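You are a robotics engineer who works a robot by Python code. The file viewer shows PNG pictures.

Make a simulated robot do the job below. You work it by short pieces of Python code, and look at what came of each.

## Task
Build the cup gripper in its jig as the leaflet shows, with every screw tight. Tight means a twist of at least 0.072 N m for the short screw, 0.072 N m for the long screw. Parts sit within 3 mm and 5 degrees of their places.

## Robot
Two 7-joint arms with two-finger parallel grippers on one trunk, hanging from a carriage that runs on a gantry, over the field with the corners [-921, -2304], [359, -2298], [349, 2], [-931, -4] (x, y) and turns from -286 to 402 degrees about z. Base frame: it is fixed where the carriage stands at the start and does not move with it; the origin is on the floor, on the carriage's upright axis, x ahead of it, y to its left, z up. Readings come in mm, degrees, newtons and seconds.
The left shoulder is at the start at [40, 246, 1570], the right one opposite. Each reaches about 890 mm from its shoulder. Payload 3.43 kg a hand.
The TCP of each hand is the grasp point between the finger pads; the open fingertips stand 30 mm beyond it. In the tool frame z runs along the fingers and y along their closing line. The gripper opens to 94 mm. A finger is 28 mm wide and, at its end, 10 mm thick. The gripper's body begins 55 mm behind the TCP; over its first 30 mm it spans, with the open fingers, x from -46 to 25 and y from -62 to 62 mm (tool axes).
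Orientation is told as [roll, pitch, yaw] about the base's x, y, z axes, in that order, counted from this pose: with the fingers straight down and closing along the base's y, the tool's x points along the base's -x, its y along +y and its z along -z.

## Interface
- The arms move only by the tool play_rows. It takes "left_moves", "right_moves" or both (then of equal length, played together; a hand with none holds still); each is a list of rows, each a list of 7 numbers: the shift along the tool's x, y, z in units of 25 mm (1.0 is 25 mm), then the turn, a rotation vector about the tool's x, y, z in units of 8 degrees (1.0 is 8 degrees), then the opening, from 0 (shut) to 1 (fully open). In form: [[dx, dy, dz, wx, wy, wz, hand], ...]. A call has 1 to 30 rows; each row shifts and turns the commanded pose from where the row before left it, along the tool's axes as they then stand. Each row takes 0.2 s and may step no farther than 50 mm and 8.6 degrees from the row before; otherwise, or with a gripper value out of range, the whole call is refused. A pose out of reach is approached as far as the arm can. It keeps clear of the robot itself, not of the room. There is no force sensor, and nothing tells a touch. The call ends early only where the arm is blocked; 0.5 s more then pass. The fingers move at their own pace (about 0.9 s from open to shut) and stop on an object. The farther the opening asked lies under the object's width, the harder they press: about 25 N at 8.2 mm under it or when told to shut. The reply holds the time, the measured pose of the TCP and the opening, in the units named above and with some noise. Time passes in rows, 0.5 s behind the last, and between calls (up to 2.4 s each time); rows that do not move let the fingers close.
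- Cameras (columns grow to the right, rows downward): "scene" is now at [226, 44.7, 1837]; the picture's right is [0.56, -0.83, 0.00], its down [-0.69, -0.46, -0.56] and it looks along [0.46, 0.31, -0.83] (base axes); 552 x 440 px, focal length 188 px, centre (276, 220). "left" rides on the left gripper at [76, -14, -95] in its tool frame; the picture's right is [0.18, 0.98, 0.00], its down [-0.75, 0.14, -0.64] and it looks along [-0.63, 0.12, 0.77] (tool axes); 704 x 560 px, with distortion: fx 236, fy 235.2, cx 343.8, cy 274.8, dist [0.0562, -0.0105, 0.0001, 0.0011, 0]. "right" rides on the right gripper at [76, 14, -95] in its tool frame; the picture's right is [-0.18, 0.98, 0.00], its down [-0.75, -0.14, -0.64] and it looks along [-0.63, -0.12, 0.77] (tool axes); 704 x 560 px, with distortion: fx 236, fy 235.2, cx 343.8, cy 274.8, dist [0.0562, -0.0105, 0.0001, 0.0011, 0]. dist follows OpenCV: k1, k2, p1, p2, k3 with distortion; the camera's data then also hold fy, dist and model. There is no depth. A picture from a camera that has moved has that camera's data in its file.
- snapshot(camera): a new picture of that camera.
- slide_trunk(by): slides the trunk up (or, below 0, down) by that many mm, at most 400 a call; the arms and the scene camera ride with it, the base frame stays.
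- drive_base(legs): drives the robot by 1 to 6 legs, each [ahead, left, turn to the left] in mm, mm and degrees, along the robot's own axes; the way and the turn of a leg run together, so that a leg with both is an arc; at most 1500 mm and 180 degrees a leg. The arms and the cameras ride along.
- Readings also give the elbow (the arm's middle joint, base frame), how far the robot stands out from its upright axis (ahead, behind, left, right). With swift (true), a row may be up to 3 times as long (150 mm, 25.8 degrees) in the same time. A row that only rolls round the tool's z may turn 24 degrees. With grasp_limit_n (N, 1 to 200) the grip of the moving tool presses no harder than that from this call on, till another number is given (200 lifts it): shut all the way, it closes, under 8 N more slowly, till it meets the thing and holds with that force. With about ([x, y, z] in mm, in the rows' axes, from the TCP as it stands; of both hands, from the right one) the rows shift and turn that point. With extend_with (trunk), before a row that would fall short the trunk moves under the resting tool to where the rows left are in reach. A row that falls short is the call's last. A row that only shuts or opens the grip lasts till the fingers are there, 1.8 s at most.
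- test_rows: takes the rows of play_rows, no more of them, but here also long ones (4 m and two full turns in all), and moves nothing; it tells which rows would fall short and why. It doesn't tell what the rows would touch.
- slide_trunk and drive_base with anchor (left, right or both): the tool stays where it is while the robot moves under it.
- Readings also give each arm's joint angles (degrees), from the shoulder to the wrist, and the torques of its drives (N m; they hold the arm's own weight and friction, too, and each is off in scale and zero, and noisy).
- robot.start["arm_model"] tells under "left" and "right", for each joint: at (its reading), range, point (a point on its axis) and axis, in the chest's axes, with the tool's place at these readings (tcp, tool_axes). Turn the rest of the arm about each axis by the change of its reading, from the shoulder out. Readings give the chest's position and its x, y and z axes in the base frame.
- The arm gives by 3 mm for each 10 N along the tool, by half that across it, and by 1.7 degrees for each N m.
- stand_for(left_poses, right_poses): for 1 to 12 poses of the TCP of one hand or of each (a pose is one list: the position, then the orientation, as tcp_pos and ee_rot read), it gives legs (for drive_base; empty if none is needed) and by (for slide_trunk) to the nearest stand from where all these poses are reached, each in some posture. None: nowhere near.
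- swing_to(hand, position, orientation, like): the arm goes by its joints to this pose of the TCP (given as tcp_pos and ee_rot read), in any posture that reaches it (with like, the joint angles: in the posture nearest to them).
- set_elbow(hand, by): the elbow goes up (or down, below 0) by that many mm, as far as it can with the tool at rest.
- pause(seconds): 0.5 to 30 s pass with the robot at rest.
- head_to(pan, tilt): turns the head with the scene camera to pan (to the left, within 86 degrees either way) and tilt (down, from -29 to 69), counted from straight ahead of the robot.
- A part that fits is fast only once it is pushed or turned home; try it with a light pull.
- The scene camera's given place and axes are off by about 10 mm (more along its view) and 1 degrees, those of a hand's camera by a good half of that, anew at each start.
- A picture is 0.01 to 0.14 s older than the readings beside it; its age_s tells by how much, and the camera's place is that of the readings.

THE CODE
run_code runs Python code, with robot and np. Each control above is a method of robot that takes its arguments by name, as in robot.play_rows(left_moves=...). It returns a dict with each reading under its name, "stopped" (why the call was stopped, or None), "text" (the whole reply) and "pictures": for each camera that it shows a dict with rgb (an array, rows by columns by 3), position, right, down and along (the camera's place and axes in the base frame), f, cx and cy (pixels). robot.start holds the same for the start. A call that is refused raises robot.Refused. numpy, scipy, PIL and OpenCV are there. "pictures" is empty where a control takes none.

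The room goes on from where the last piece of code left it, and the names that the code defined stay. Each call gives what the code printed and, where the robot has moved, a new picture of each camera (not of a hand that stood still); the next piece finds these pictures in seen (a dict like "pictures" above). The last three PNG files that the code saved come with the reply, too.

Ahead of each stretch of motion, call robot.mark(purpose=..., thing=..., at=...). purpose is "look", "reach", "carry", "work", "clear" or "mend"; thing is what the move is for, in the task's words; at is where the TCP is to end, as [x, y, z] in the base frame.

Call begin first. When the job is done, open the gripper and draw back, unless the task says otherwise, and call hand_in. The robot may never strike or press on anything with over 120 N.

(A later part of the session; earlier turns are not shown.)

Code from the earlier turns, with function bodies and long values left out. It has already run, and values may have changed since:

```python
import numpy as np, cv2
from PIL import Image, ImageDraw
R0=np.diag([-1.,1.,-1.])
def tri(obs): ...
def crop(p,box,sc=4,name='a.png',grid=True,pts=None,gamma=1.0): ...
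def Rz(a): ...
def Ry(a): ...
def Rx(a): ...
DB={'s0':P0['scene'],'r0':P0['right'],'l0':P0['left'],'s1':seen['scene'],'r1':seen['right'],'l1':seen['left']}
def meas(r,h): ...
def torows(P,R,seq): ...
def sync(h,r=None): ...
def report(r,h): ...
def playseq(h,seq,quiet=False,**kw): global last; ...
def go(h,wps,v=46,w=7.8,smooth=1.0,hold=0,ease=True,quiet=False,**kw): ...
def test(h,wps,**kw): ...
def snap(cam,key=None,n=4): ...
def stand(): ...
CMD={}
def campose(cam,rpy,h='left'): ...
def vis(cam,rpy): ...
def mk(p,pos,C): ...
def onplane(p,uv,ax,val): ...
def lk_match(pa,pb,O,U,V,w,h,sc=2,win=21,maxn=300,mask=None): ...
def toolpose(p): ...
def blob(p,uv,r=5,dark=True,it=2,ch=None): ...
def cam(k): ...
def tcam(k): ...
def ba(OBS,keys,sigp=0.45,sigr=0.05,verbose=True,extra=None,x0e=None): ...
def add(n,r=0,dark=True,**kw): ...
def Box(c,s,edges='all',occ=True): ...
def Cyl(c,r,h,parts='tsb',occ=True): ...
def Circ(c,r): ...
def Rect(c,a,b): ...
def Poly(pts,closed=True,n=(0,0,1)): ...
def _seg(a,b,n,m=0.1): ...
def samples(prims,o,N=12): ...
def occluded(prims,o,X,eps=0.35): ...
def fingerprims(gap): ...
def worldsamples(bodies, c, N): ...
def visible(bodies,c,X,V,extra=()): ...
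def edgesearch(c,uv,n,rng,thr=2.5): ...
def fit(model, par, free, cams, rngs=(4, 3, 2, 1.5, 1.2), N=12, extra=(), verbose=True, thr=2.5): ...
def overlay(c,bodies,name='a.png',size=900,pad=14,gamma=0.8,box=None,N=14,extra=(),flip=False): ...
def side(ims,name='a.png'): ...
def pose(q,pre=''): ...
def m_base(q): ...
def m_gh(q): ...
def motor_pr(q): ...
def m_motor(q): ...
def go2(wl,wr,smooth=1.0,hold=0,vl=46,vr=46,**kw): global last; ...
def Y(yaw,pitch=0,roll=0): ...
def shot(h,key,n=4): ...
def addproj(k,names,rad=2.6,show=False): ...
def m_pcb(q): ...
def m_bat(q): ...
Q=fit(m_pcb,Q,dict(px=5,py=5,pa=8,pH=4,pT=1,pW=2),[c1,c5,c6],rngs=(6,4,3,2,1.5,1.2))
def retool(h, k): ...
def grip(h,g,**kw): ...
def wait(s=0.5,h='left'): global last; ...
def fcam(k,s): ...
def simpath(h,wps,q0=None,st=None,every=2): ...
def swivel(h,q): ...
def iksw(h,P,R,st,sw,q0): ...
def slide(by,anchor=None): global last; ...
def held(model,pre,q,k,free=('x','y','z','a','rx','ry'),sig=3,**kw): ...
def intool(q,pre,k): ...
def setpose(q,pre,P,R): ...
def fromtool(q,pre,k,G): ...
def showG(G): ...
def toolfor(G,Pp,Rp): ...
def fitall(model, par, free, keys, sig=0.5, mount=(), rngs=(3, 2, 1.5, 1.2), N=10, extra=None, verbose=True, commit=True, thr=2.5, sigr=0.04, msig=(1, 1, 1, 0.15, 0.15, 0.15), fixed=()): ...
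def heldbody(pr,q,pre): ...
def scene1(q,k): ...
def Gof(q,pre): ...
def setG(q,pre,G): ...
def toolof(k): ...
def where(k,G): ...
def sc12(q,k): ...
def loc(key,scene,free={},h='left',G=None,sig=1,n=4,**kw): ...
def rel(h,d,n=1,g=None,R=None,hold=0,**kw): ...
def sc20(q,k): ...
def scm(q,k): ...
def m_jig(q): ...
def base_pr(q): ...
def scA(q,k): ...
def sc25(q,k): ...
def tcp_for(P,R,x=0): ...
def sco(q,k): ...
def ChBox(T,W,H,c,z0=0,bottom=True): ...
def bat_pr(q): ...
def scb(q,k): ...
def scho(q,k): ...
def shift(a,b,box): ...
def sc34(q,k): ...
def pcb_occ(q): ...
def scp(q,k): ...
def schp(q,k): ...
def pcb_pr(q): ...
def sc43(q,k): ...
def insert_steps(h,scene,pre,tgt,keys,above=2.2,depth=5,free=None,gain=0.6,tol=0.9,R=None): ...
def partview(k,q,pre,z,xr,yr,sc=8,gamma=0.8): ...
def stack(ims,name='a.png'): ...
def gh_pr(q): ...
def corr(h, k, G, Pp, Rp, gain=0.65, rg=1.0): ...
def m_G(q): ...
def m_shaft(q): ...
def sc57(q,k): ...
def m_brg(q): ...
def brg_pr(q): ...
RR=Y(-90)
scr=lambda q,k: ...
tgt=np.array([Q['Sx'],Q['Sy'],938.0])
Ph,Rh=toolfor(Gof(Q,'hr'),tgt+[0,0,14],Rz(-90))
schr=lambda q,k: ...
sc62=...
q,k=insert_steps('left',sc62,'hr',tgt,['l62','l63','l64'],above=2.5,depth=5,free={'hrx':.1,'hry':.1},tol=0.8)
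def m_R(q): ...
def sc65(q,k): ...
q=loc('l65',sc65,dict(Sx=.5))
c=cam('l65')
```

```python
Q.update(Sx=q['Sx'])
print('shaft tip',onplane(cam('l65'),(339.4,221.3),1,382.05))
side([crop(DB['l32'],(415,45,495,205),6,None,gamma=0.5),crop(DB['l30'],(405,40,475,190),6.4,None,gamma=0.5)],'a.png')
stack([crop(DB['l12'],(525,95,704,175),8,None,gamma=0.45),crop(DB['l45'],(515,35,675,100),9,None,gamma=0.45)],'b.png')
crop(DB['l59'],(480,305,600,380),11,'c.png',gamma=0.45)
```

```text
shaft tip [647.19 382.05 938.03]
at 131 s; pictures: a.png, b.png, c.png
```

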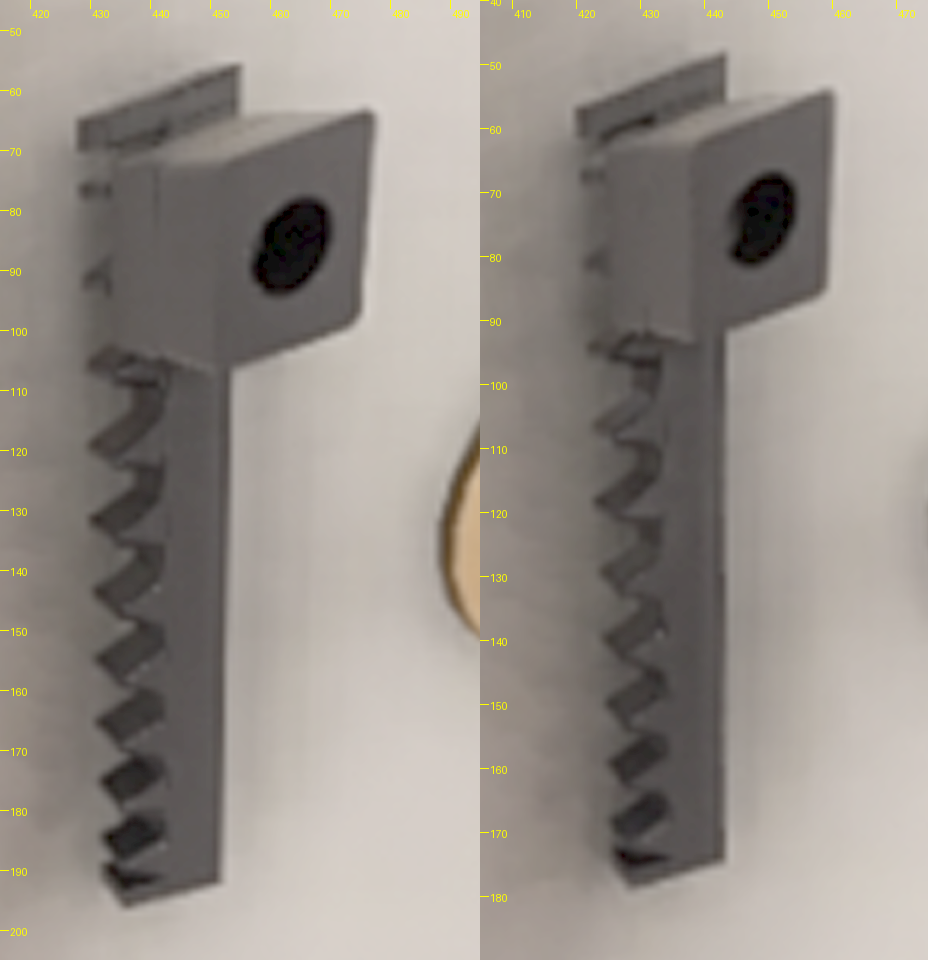

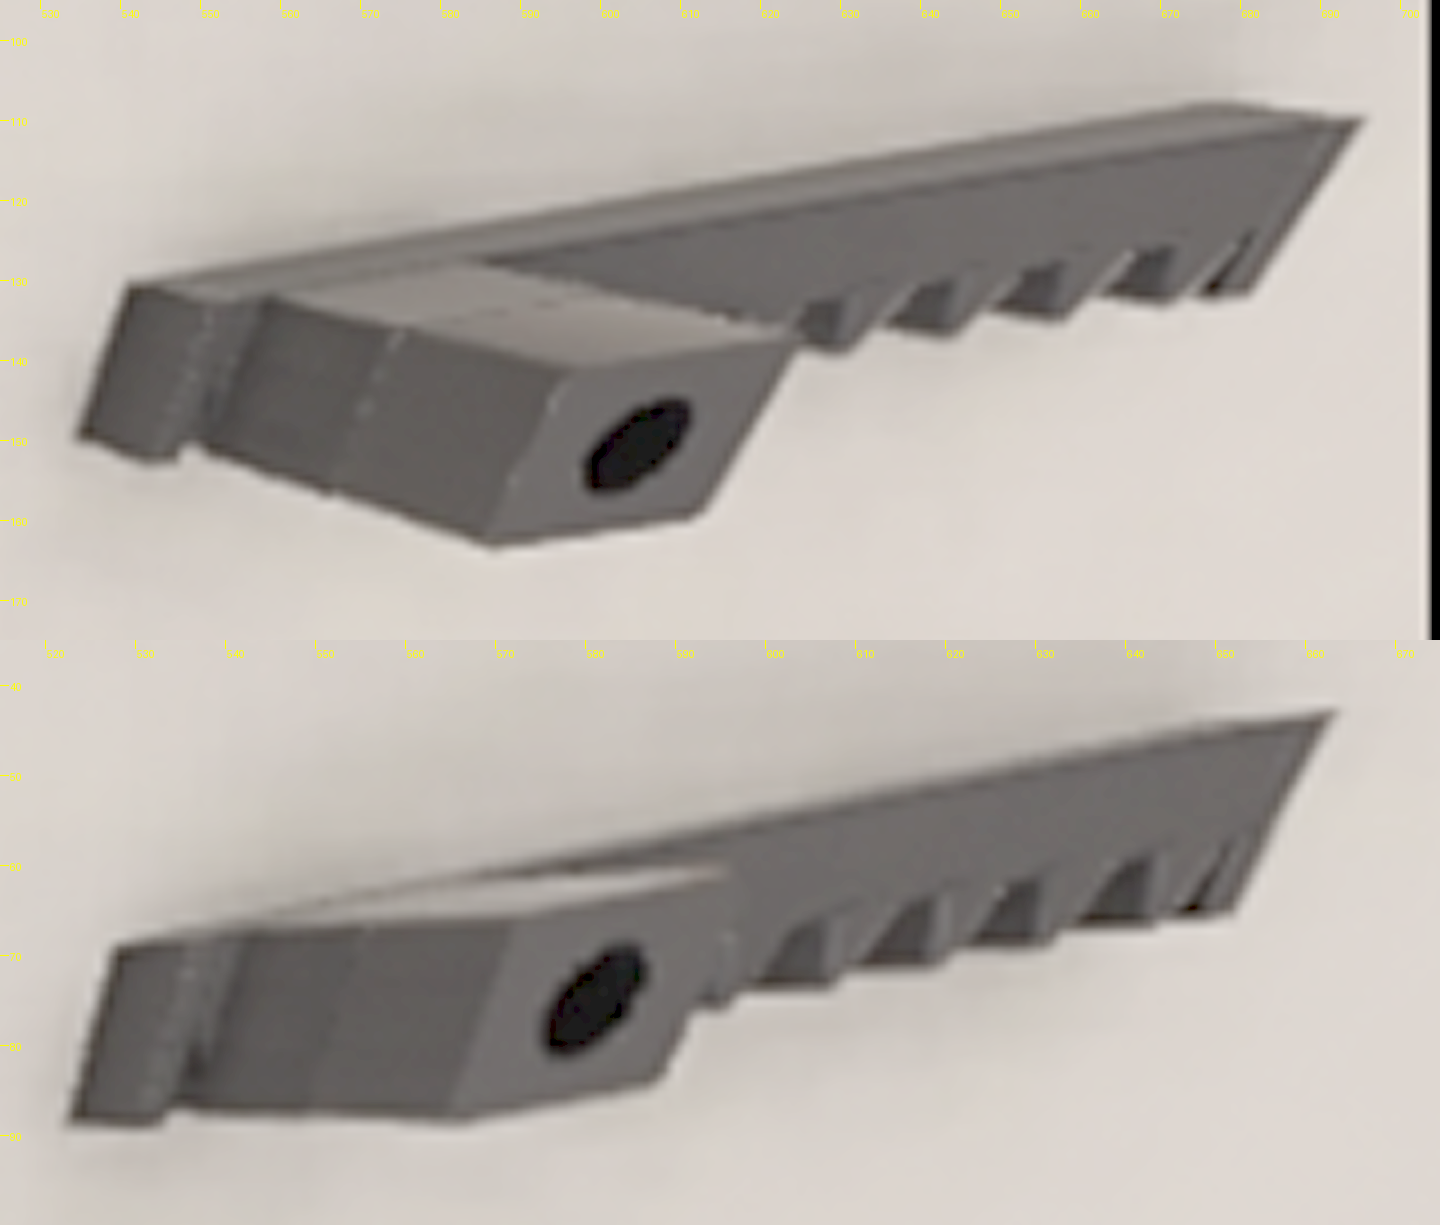

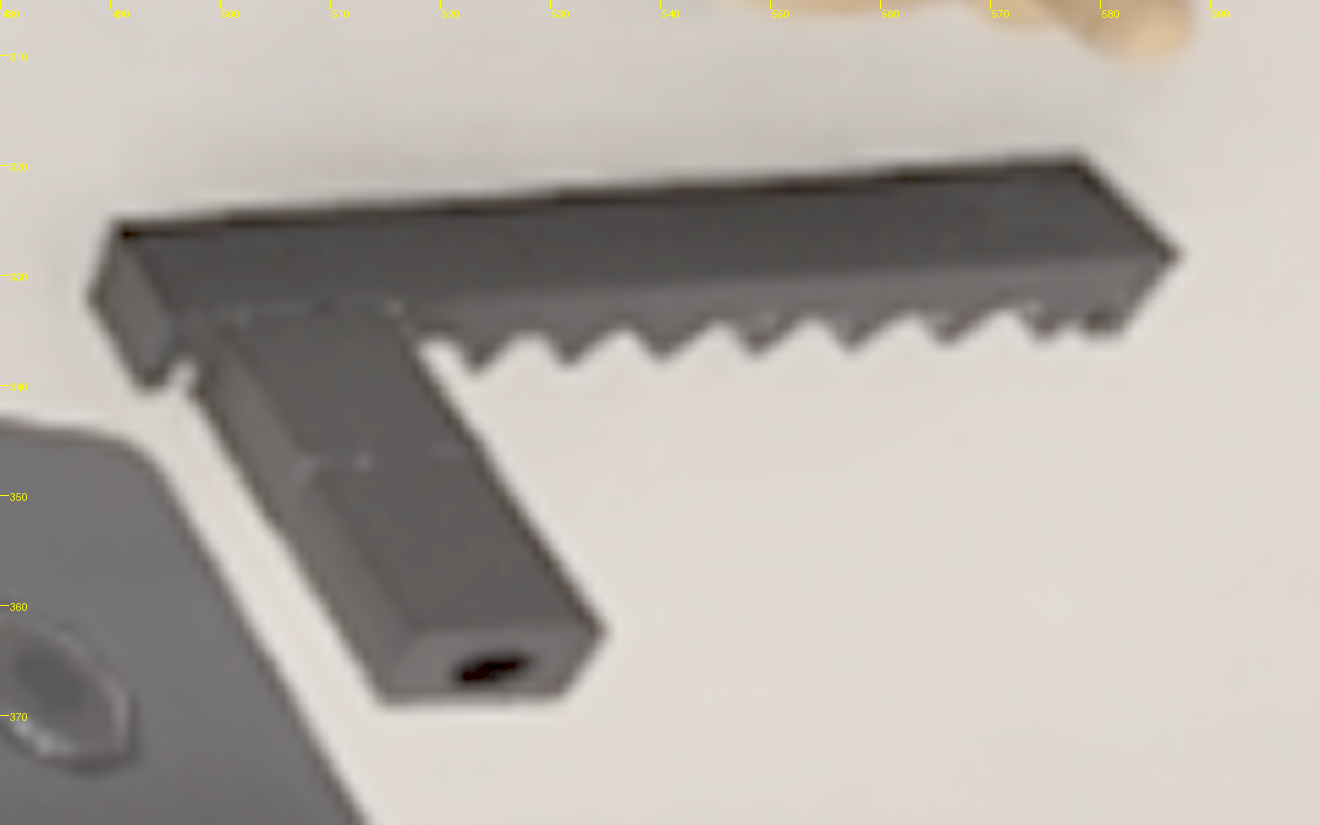

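```python
h=tri([(cam('l32'),(463.5,86)),(cam('l12'),(604.7,150.7)),(cam('l45'),(581.2,74.7)),(cam('l59'),(524.5,365.7))]);print(h)
e1=tri([(cam('l32'),(452,192)),(cam('l12'),(695.5,109.5)),(cam('l45'),(663.5,42.7)),(cam('l59'),(587.3,328))]);print(e1)
e0=tri([(cam('l32'),(455,55.5)),(cam('l12'),(551,132.5)),(cam('l59'),(495.5,333))]);print(e0)
def rack_pr(q):
    H=q['kH'];h=q['kh'];x0=q['kx0'];x1=q['kx1'];yb=q['kyb'];yt=q['kyt']
    pr=[Box((0,0,(H+h)/2),(q['kpa'],q['kpb'],H-h),'tv'),Circ((0,0,H),q['kr'])]
    pr+=[Box(((x0+x1)/2,(yb+yt)/2,h/2),(x1-x0,yb-yt,h),'none')]
    pr+=[Poly([(x0,yt,h),(x0,yb,h),(x1,yb,h),(x1,yt,h)],False),Poly([(x0,yb,0),(x1,yb,0)],False,(0,1,0)),Poly([(x0,yb,0),(x0,yt,0)],False,(-1,0,0)),Poly([(x1,yb,0),(x1,yt,0)],False,(1,0,0))]
    return pr
def m_rack(q,pre='k'): return [(rack_pr(q),*pose(q,pre))]
ang=np.degrees(np.arctan2(*(e1[0]-e0[0])[1::-1]));print(ang)
Q.update(kx=h[0][0],ky=h[0][1],kz=848.2,ka=ang,kH=h[0][2]-848.2,kh=e1[0][2]-848.2,kpa=12,kpb=10,kr=2.4,kx0=-9,kx1=55,kyb=5,kyt=-5)
ks=['l11','l12','l19','l30','l32','l45','l47','l59','l62']
q=fitall(lambda q,k:m_rack(q),Q,dict(kx=1,ky=1,kz=1,ka=2,kH=2,kh=2,kpa=2,kpb=2,kr=.5,kx0=3,kx1=4,kyb=1),ks,sig=0.4,commit=False,rngs=(5,4,3,2,1.5,1.2),verbose=0.5)
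Q.update(q)
side([overlay(cam(k),m_rack(Q),None,550,gamma=.5) for k in('l32','l12','l59')],'a.png')
stack([partview(k,Q,'k',Q['kh'],(-15,65),(-11,9),16,0.45) for k in('l32','l12','l45','l59')],'b.png')
```

```text
(array([759.88, 452.97, 882.93]), [array([0.7, 1.5]), array([-1.3, -0. ]), array([-0.4,  0.3]), array([-0.1,  0.4])])
(array([812.34, 475.85, 857.24]), [array([0.1, 0.6]), array([-1.1,  0.1]), array([-0.2, -0.3]), array([0.1, 0.3])])
(array([749.93, 454.81, 856.72]), [array([0.5, 1.7]), array([-1., -0.]), array([-0.4,  0.4])])
18.632304552578084
kx=759.45(0.21) ky=452.64(0.14) kz=848.61(0.35) ka=18.55(0.10) kH=34.42(0.14) kh=8.83(0.13) kpa=11.84(0.04) kpb=9.77(0.03) kr=2.55(0.02) kx0=-9.07(0.06) kx1=57.04(0.14) kyb=5.06(0.06)
at 131 s; pictures: a.png, b.png
```

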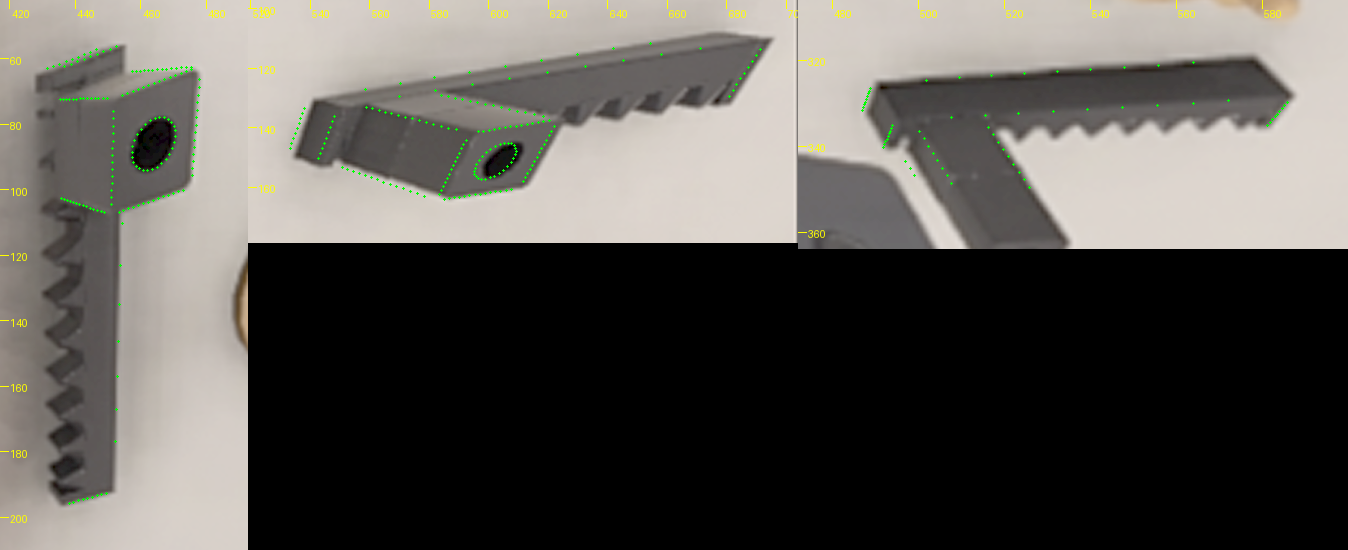

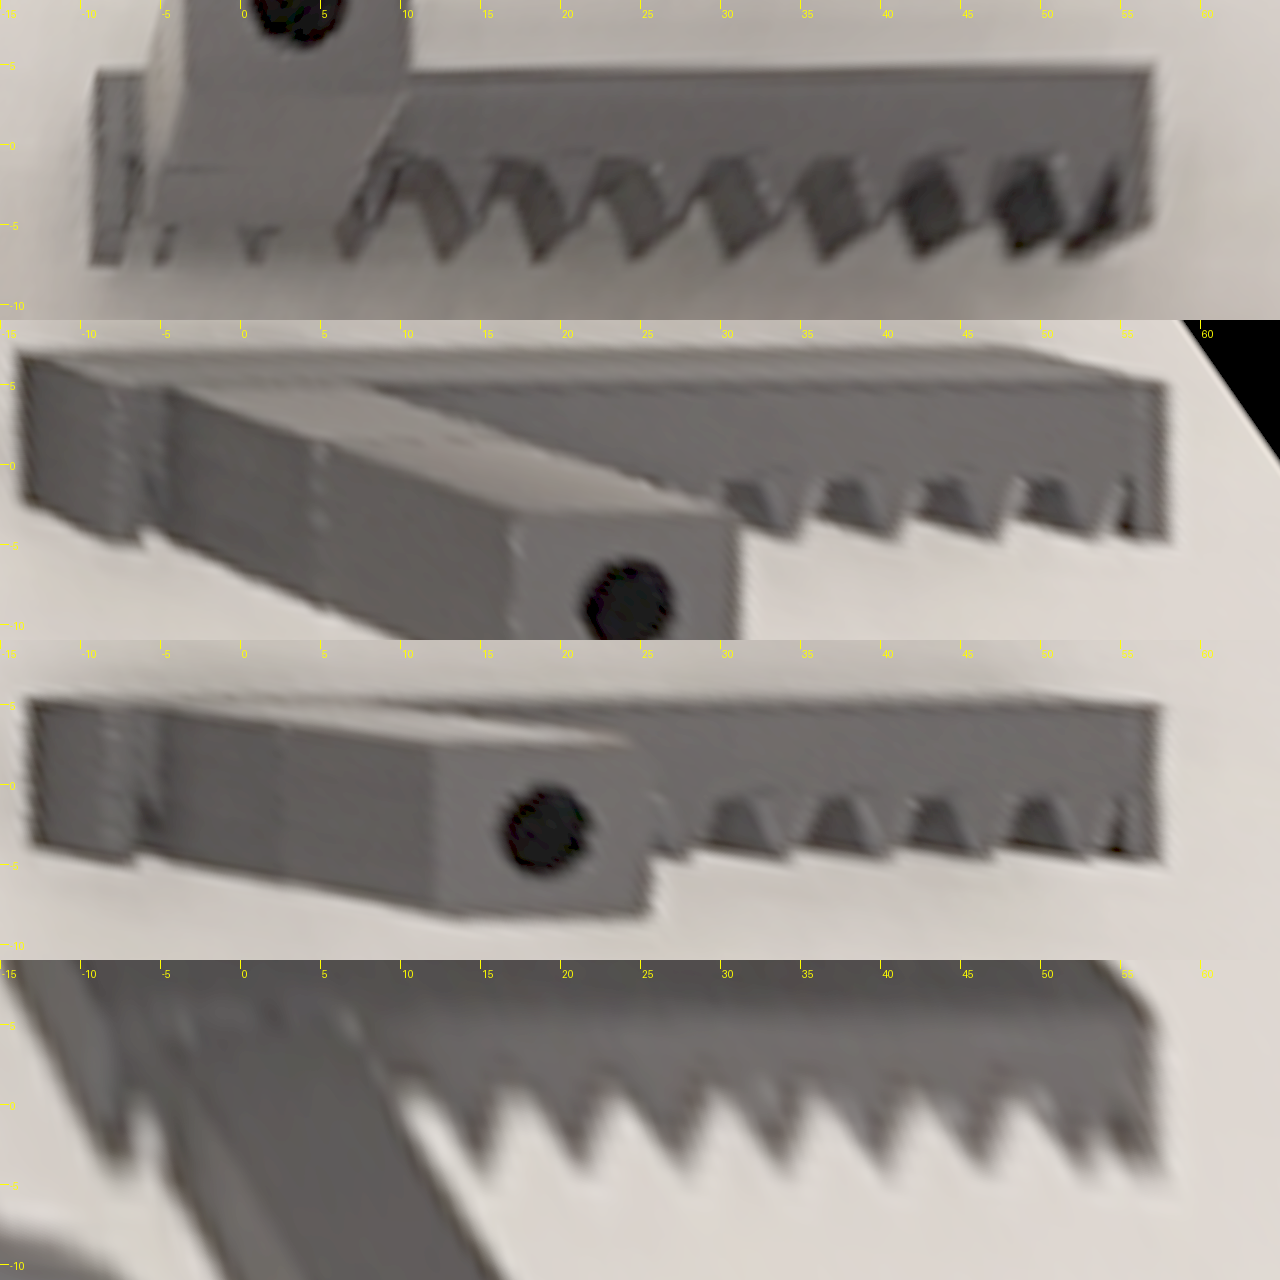

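```python
h=tri([(cam('l10'),(41,152.3)),(cam('l47'),(234.8,238.5)),(cam('l1'),(323.8,130.7))]);print(h)
def pin_pr(q,teeth=True):
    pr=[Cyl((0,0,q['nh']),q['nR'],q['nH']-q['nh'],'ts'),Circ((0,0,q['nH']),q['ni']),Cyl((0,0,0),q['nr0'],q['nh'],'')]
    if teeth:
        for i in range(12):
            Rr=Rz(30*i);pts=[(q['nr0'],-q['nw0'],q['nh']),(q['nr1'],-q['nw1'],q['nh']),(q['nr1'],q['nw1'],q['nh']),(q['nr0'],q['nw0'],q['nh'])]
            pr.append(Poly([Rr@p for p in pts[:2]],False));pr.append(Poly([Rr@p for p in pts[2:]],False))
    return pr
def m_pin(q,teeth=True): return [(pin_pr(q,teeth),*pose(q,'n'))]
Q.update(nx=h[0][0],ny=h[0][1],nz=848.3,na=0,nH=h[0][2]-848.3,nh=9,nR=7,ni=3.3,nr0=9.5,nr1=13.7,nw0=1.5,nw1=0.6)
ks=['l1','l10','l43','l45','l47','l62','l65']
q=fitall(lambda q,k:m_pin(q,False),Q,dict(nx=1,ny=1,nH=2,nR=1,ni=.5),ks,sig=0.4,commit=False,verbose=0.5);Q.update(q)
ks=['l1','l10','l45','l65']
stack([Image.fromarray(np.hstack([np.array(partview(k,Q,'n',z,(-17,17),(-17,17),11,0.6)) for k in ks])) for z in(9,Q['nH'])],'a.png')
```

```text
(array([548.58, 284.92, 871.13]), [array([ 0.6, -0.1]), array([-0.2,  0.4]), array([0.1, 0.1])])
nx=548.60(0.20) ny=285.56(0.33) nH=24.69(0.44) nR=6.88(0.04) ni=3.34(0.05)
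at 131 s; pictures: a.png
```

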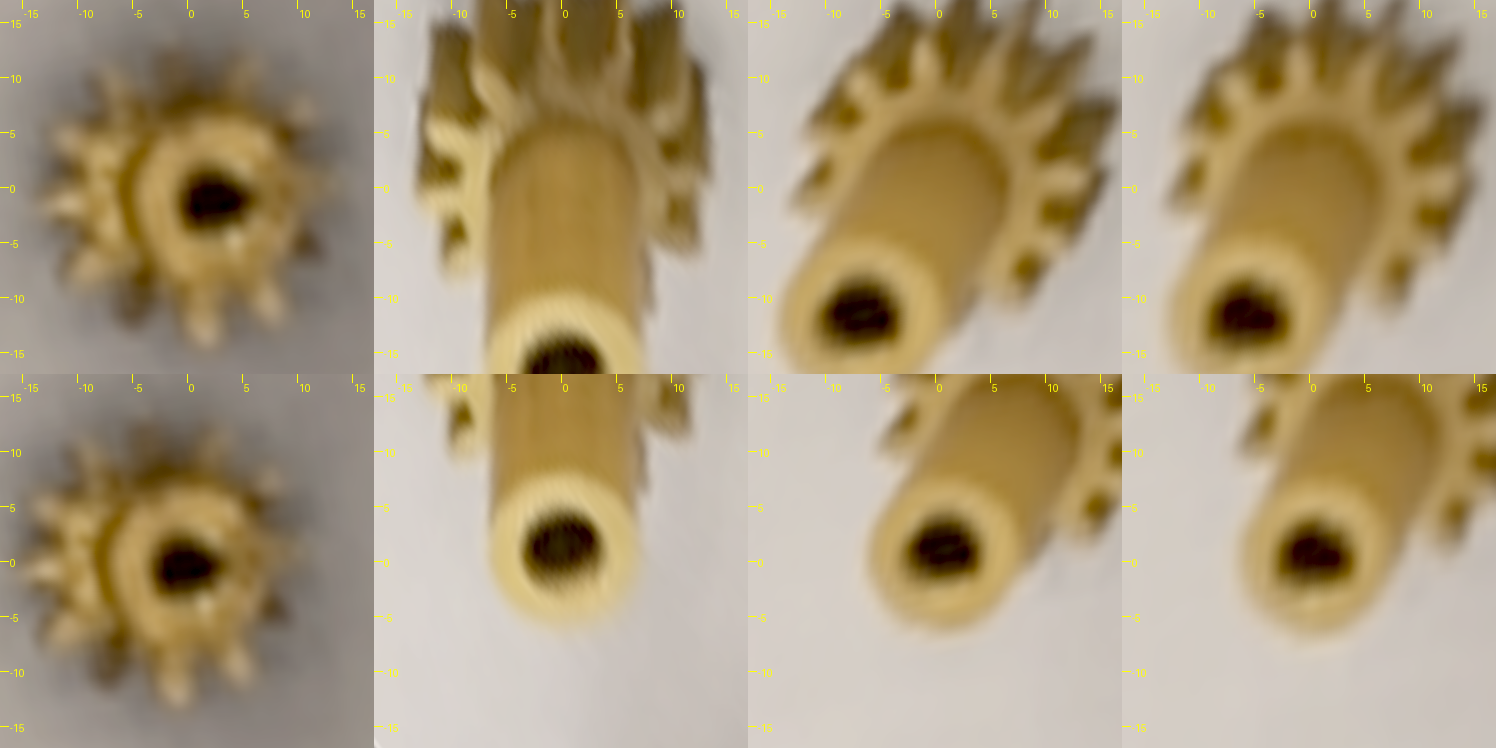

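```python
retool('left','l65')
Q.update(nx=548.6,ny=285.3,nH=23.5,na=5)
Tg=tcp_for((Q['nx'],Q['ny'],848.3+Q['nH']-10.5),RR)
robot.mark(purpose='reach',thing='pinion (brass gear)',at=Tg.tolist())
wl=[(Tg+[15,15,90],RR,28),(Tg+[0,0,55],None,None),(Tg+[0,0,25],None,None,20)]
r=test('left',wl+[(Tg,None,None)])
if 'every row' in r['text']:
    go('left',wl,hold=3)
    shot('left','l66')
    q=fitall(lambda q,k:m_pin(q),Q,dict(nx=1,ny=1,nH=2,nR=1,ni=.5,nh=1,na=5,nw0=.5,nw1=.5),['l10','l45','l62','l65','l66'],sig=0.5,fixed=['l10','l45','l62','l65'],rngs=(2,1.5,1.2,1))
    side([overlay(cam('l66'),m_pin(q),None,700,gamma=.6),partview('l66',q,'n',q['nh'],(-17,17),(-17,17),20,0.6)])
```

```text
7 rows: every row is in reach
left t=133.3 stop=None P=[548.1 286.6 918.3] rpy=[-0.1, 0.0, -90.0] gap=27.7 dP=[-0.88  1.3   0.  ] dR=[-0.   0.1 -0. ]
   q=[-11.8, 42.7, -38.4, 92.8, -36.1, -48.3, -10.2] tq=[2.68, 10.8, 3.57, 7.47, -0.01, 0.01, 0.05] chestz=1598.3
nx=548.74(0.04) ny=285.02(0.10) nH=23.32(0.12) nR=6.89(0.04) ni=3.39(0.05) nh=8.88(0.12) na=5.41(0.13) nw0=1.50(0.05) nw1=0.84(0.06)
   l10 [-0.37  0.14 -0.35  0.01  0.01  0.  ] n 165 med 0.15
   l45 [ 0.94  0.4   0.15 -0.02  0.01  0.02] n 162 med 0.10
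   l62 [ 1.18  1.06 -0.67 -0.02 -0.01  0.01] n 171 med 0.14
   l65 [ 1.16  0.11  0.31 -0.04 -0.01 -0.02] n 168 med 0.17
   l66 [ 0.62  0.14  0.13  0.   -0.    0.  ] n 170 med 0.13
at 133 s; pictures: scene, left, a.png
```

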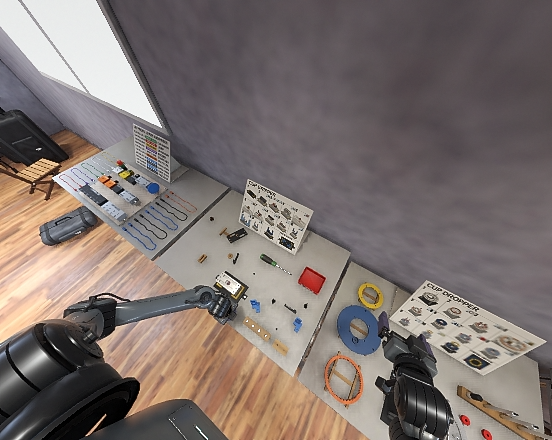

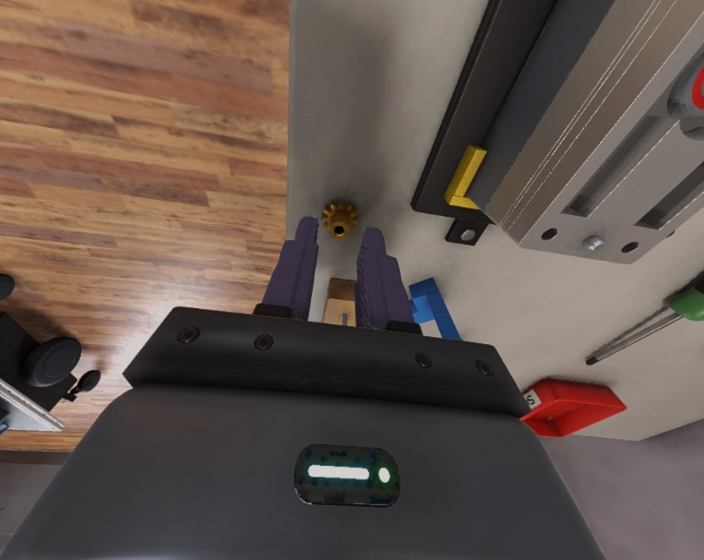

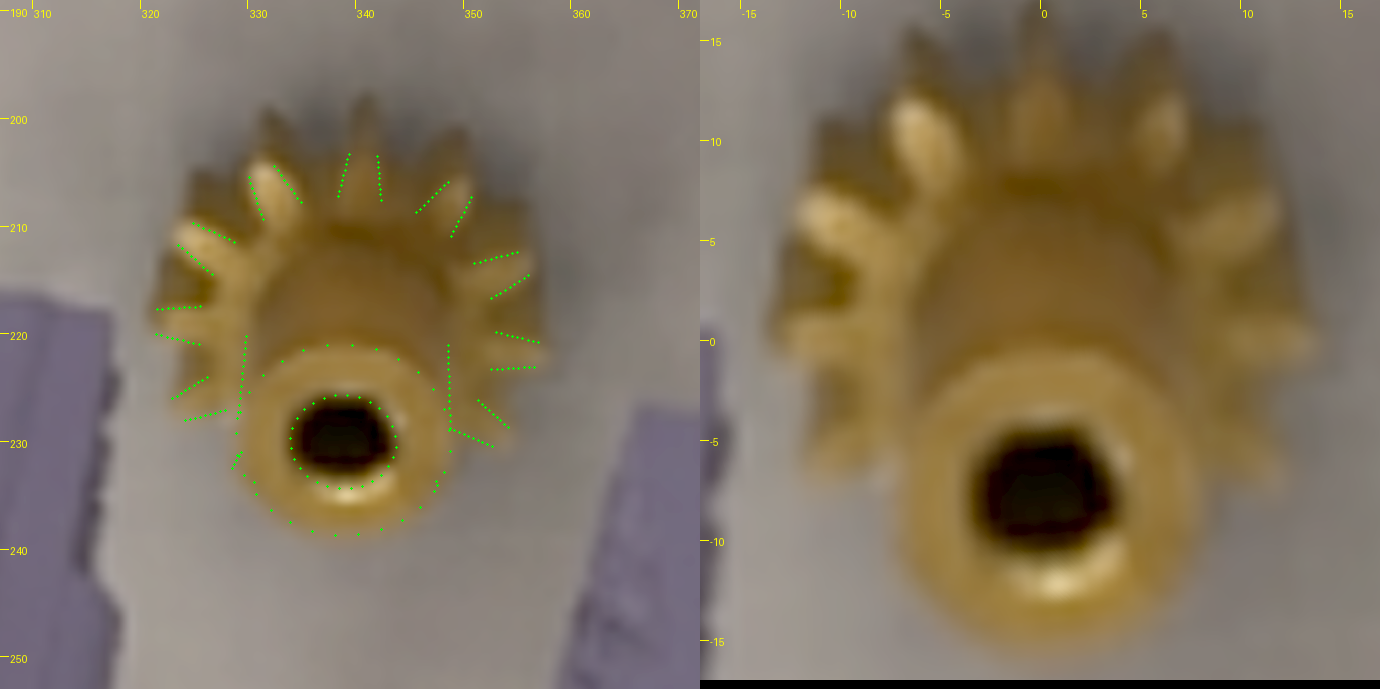

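```python
Q.update(q);retool('left','l66')
Tg=tcp_for((Q['nx'],Q['ny'],848.3+Q['nH']-10),RR)
go('left',[(Tg,RR,None,12)],hold=4)
q=loc('l67',lambda q,k:m_pin(q)+m_jig(q),sig=0.8);G=intool(dict(Q,na=Q['na']-90),'n','l67');showG(G)
grip('left',3,quiet=True);wait(0.5)
robot.mark(purpose='carry',thing='pinion (brass gear)',at=[647.4,382,964])
go('left',[(CMD['left'][0]+[0,0,45],None,None,30)],quiet=True,hold=1)
shot('left','l68');setG(Q,'hn',G);Q.update(hnrx=0,hnry=0)
schn=lambda q,k:[heldbody(pin_pr(q),q,'hn')]
q=fitall(schn,Q,dict(hnx=1,hny=1,hna=3),['l68'],verbose=0.5,rngs=(2,1.5,1.2,1))
side([overlay(cam('l67'),m_pin(Q),None,600,gamma=.6,pad=20),overlay(cam('l68'),schn(dict(q,_tool=toolof('l68')),0),None,600,gamma=.6,pad=20)])
```

```text
left t=135.0 stop=None P=[550.1 283.6 893. ] rpy=[-0.1, 0.0, -90.0] gap=27.7 dP=[ 0.98 -1.42 -0.62] dR=[-0.   0.1 -0. ]
   q=[-9.9, 40.2, -41.0, 86.7, -31.9, -46.0, -14.2] tq=[2.82, 10.22, 3.28, 7.02, -0.05, -0.04, 0.03] chestz=1598.3

   l67 [ 0.3   0.58 -0.7  -0.    0.04  0.02] n 229 med 0.18
tool [549.85 284.49 892.26] cmd-tool [-0.73  0.52  1.35] rot [-0.02 -0.03  0.02]
in tool [ 0.51 -1.08 43.96] [ 0.03 -0.02  5.43]
left t=136.3 stop=None P=[550.  283.7 893.1] rpy=[-0.1, 0.0, -90.0] gap=12.4 dP=[ 0.88 -1.32 -0.52] dR=[-0.   0.1 -0. ]
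   q=[-9.9, 40.2, -41.0, 86.7, -31.9, -46.0, -14.2] tq=[3.2, 9.54, 3.3, 6.7, 0.0, 0.02, 0.04] chestz=1598.3
hnx=-0.48(0.08) hny=-0.45(0.10) hna=5.91(0.61)
at 137 s; pictures: scene, left, a.png
```

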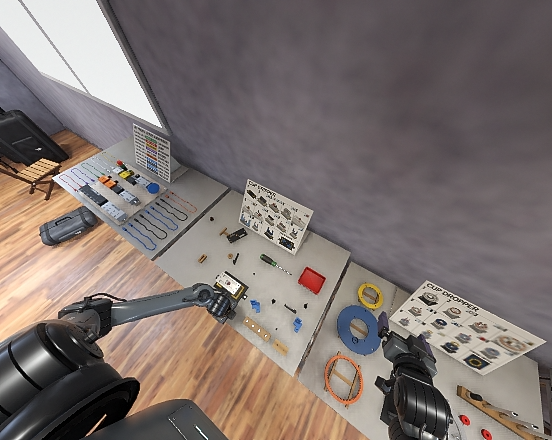

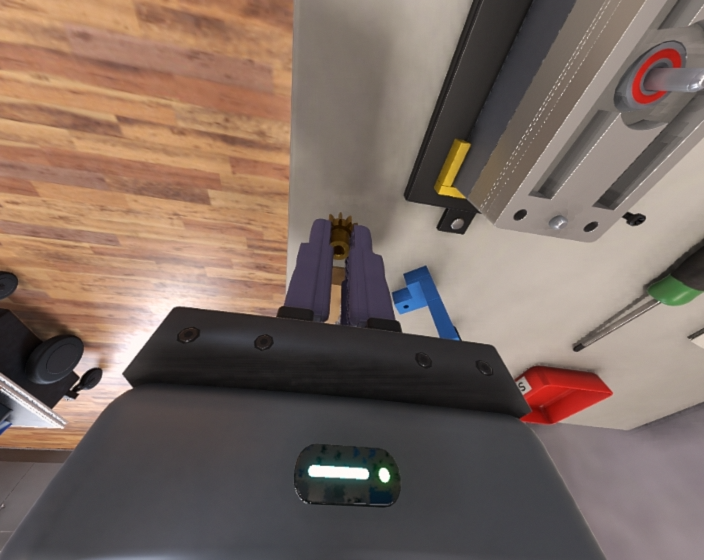

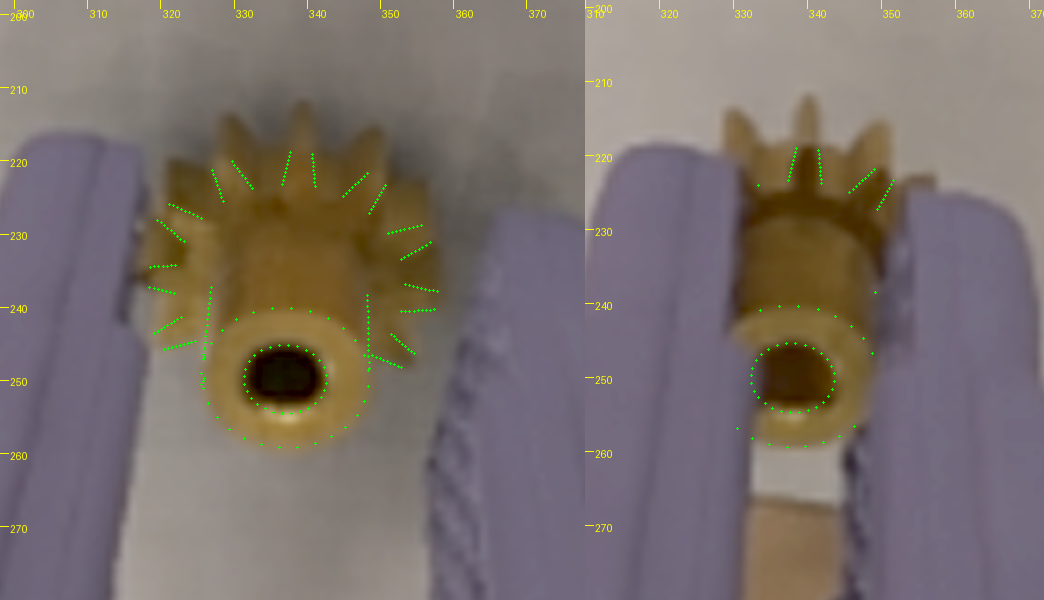

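```python
Q.update(hnx=-0.49,hny=-0.45,hna=5.5)
tgt=np.array([Q['Sx'],382.0,938.0]);Rg=pose(Q,'G')[1]
Ph,Rh=toolfor(Gof(Q,'hn'),tgt+[0,0,14],Rg)
wl=[(np.array([560,295,1000.]),None,None),(Ph+[-8,-8,25],Rh,None),(Ph+[0,0,18],None,None),(Ph,None,None,12)]
go('left',wl,hold=4)
def sc69(q,k): return m_jig(q)+m_G(q)+m_shaft(q)+[heldbody(pin_pr(q),q,'hn')]
q=loc('l69',sc69,dict(hnx=.2,hny=.2),G='hn');print(tgt)
overlay(cam('l69'),sc69(q,0),'a.png',1100)
```

```text
left t=139.5 stop=None P=[647.9 379.8 993.7] rpy=[0.0, 0.0, -95.5] gap=12.4 dP=[ 0.13 -1.67 -2.26] dR=[0.   0.   0.02]
   q=[-2.1, 48.8, -25.9, 90.4, -61.6, -41.3, -6.9] tq=[6.64, 15.19, 5.94, 6.34, -0.06, -0.01, 0.04] chestz=1598.7
hnx=-0.49(0.08) hny=-0.51(0.06)
   l69 [ 0.34  0.6  -0.18  0.01  0.01  0.01] n 245 med 0.19
tool [648.13 380.7  994.09] cmd-tool [-0.37  0.77  1.87] rot [ 0.09 -0.06  0.05]
l69 part at [647.63 381.16 950.13] a -90.07 rx -0.09 ry 0.06
[647.37 382.   938.  ]
at 140 s; pictures: scene, left, a.png
```

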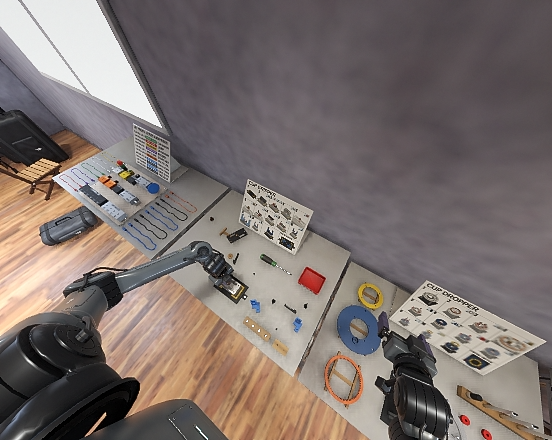

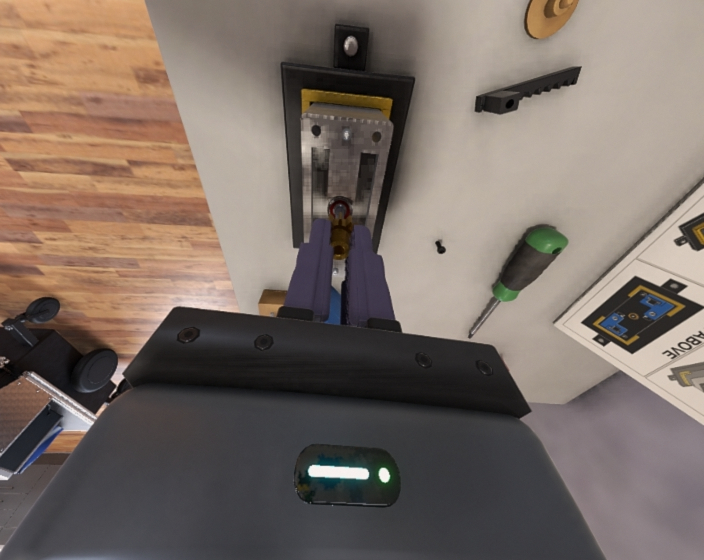

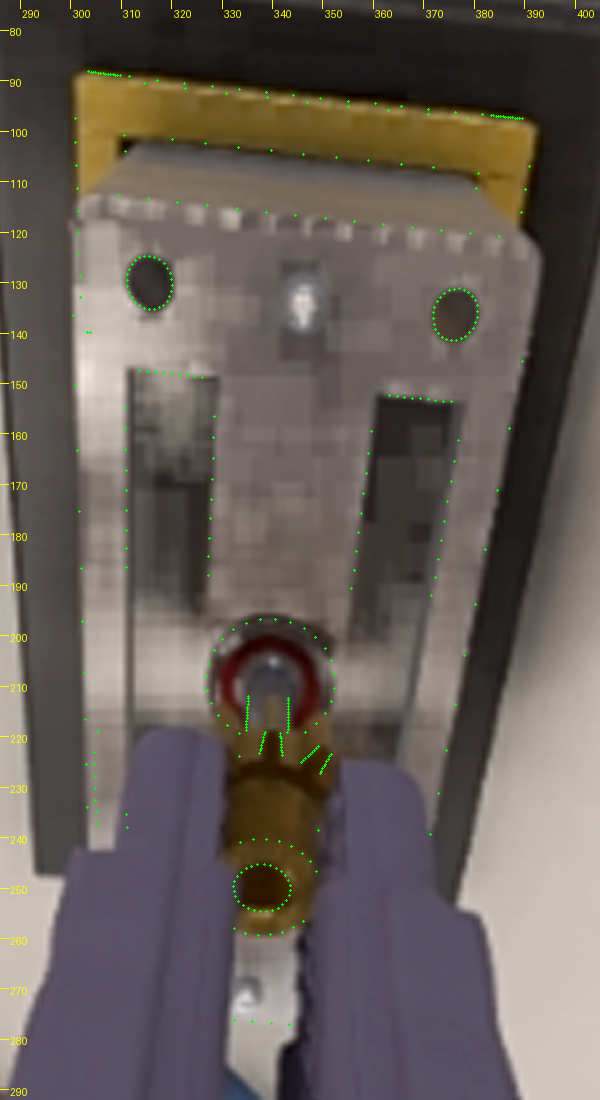

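```python
q,k=insert_steps('left',sc69,'hn',tgt,['l69','l70','l71'],above=2.5,depth=6,free={'hnx':.1,'hny':.1},tol=0.8)
side([overlay(cam(kk),sc69(dict(q,_tool=toolof(kk)),0),None,700,box=(305,195,375,275),gamma=0.6) for kk in('l70',k)])
```

```text
l69 part at [647.69 381.16 950.13] a -90.07 rx -0.09 ry 0.06
hnx=-0.50(0.07) hny=-0.50(0.05)
   l70 [ 1.15  0.45  0.05 -0.04 -0.01  0.  ] n 229 med 0.18
tool [648.97 381.34 985.52] cmd-tool [-1.39  0.63  1.12] rot [-0.   -0.09 -0.04]
l70 part at [648.46 381.89 941.55] a -89.98 rx 0.00 ry 0.09
err [-1.09  0.11 -3.55]
at 141 s; pictures: scene, left, a.png
```

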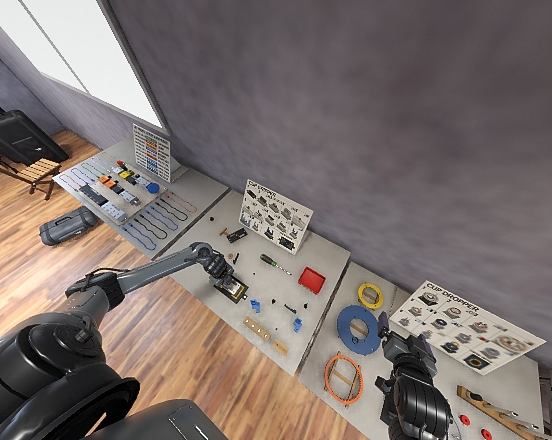

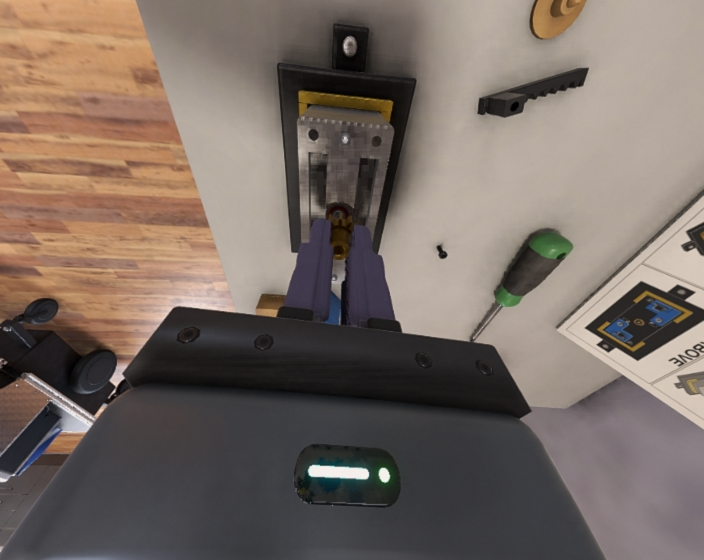

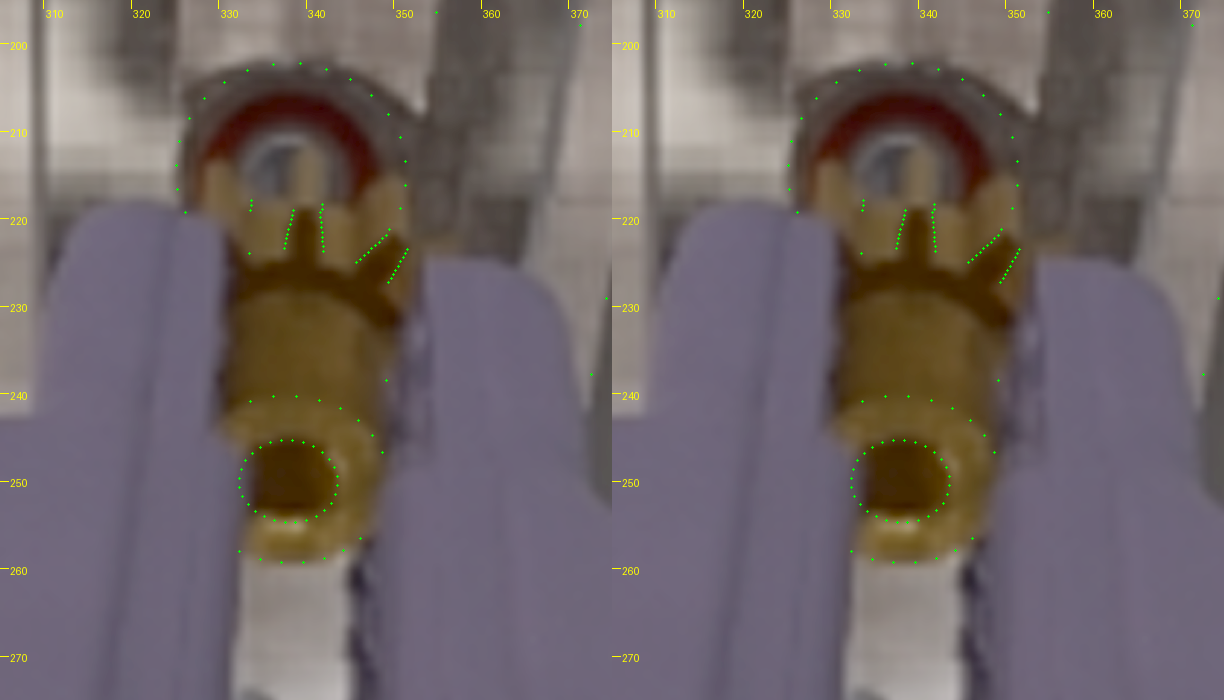

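```python
def creep(h,scene,pre,tgt,k0,keys,free=None,z1=1.2,tol=0.55,gain=0.85,G=None):
    # small corrections just above the rim; returns last key and error
    free=free if free is not None else {pre+'x':.1,pre+'y':.1}
    P,_=where(k0,G or Gof(Q,pre));e=tgt-P;k=k0
    for kk in keys:
        if np.hypot(*e[:2])<tol: break
        rel(h,(gain*e[0],gain*e[1],min(0,e[2]+z1)),1,hold=3,quiet=True)
        q=loc(kk,scene,free,h=h,verbose=0);P,_=where(kk,G or Gof(q,pre));e=tgt-P;k=kk;print('err',e)
    return k,e
k,e=creep('left',sc69,'hn',tgt,'l70',['l71','l72'])
if np.hypot(*e[:2])<0.7:
    rel('left',(0.7*e[0],0.7*e[1],e[2]-6),3,hold=2)
    q=loc('l73',sc69,dict(hnx=.5,hny=.3,hnz=.3),G='hn')
    overlay(cam('l73'),sc69(q,0),'a.png',700,box=(305,195,375,275),gamma=0.6)
```

```text
l70 part at [648.51 381.87 941.55] a -89.98 rx 0.00 ry 0.09
tool [647.26 381.59 983.32] cmd-tool [-0.65  0.48  0.97] rot [-0.01 -0.04  0.  ]
l71 part at [646.8  382.13 939.36] a -90.02 rx 0.01 ry 0.04
err [ 0.57 -0.13 -1.36]
tool [648.24 382.13 983.03] cmd-tool [-1.14 -0.16  1.1 ] rot [ 0.03 -0.06 -0.03]
l72 part at [647.76 382.64 939.07] a -89.99 rx -0.03 ry 0.06
err [-0.39 -0.64 -1.07]
at 143 s; pictures: scene
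```

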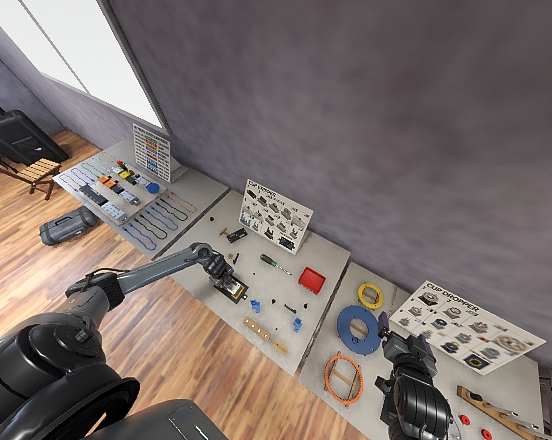

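```python
rel('left',(-0.15,-0.1,-7),3,hold=2)
q=loc('l73',sc69,dict(hnx=.5,hny=.3,hnz=.3),G='hn')
P,R=where('l73',Gof(q,'hn'))
if P[2]<934:
    rel('left',(0,0,-(P[2]-919.5)),4,hold=2)
    q=loc('l74',sc69,dict(hnx=.5,hny=.3,hnz=.3),G='hn');k='l74'
else: k='l73'
overlay(cam(k),sc69(q,0),'a.png',700,box=(305,195,375,275),gamma=0.6)
```

```text
left t=143.7 stop=None P=[647.4 383.5 975.4] rpy=[0.0, -0.1, -95.5] gap=12.4 dP=[ 0.45  1.63 -1.73] dR=[-0.1   0.01  0.02]
   q=[-1.7, 47.6, -27.4, 86.9, -58.0, -40.8, -10.5] tq=[6.76, 14.85, 5.76, 6.47, -0.07, -0.13, 0.05] chestz=1598.7
hnx=-0.41(0.19) hny=-0.51(0.07) hnz=-44.06(0.27)
   l73 [ 1.03  0.31  0.07 -0.02 -0.   -0.01] n 217 med 0.21
tool [647.93 382.42 976.01] cmd-tool [-0.98 -0.55  1.12] rot [-0.01 -0.   -0.07]
l73 part at [647.46 382.88 931.96] a -89.95 rx 0.01 ry 0.00
l73 part at [647.46 382.88 931.96] a -89.95 rx 0.01 ry 0.00
left t=145.0 stop=None P=[647.7 381.6 963.8] rpy=[0.0, 0.0, -95.5] gap=12.4 dP=[ 0.75 -0.27 -0.87] dR=[0.   0.   0.02]
   q=[-1.1, 46.4, -28.5, 84.5, -55.8, -40.6, -12.8] tq=[6.54, 14.93, 5.62, 6.45, 0.03, 0.1, 0.06] chestz=1598.7
hnx=-0.45(0.19) hny=-0.52(0.08) hnz=-44.02(0.27)
   l74 [ 0.68  0.04 -0.34 -0.02 -0.    0.01] n 212 med 0.19
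tool [648.45 381.02 963.53] cmd-tool [-1.5   0.85  1.14] rot [ 0.01 -0.12  0.02]
l74 part at [647.88 381.52 919.51] a -90.04 rx -0.01 ry 0.12
at 145 s; pictures: scene, left, a.png
```

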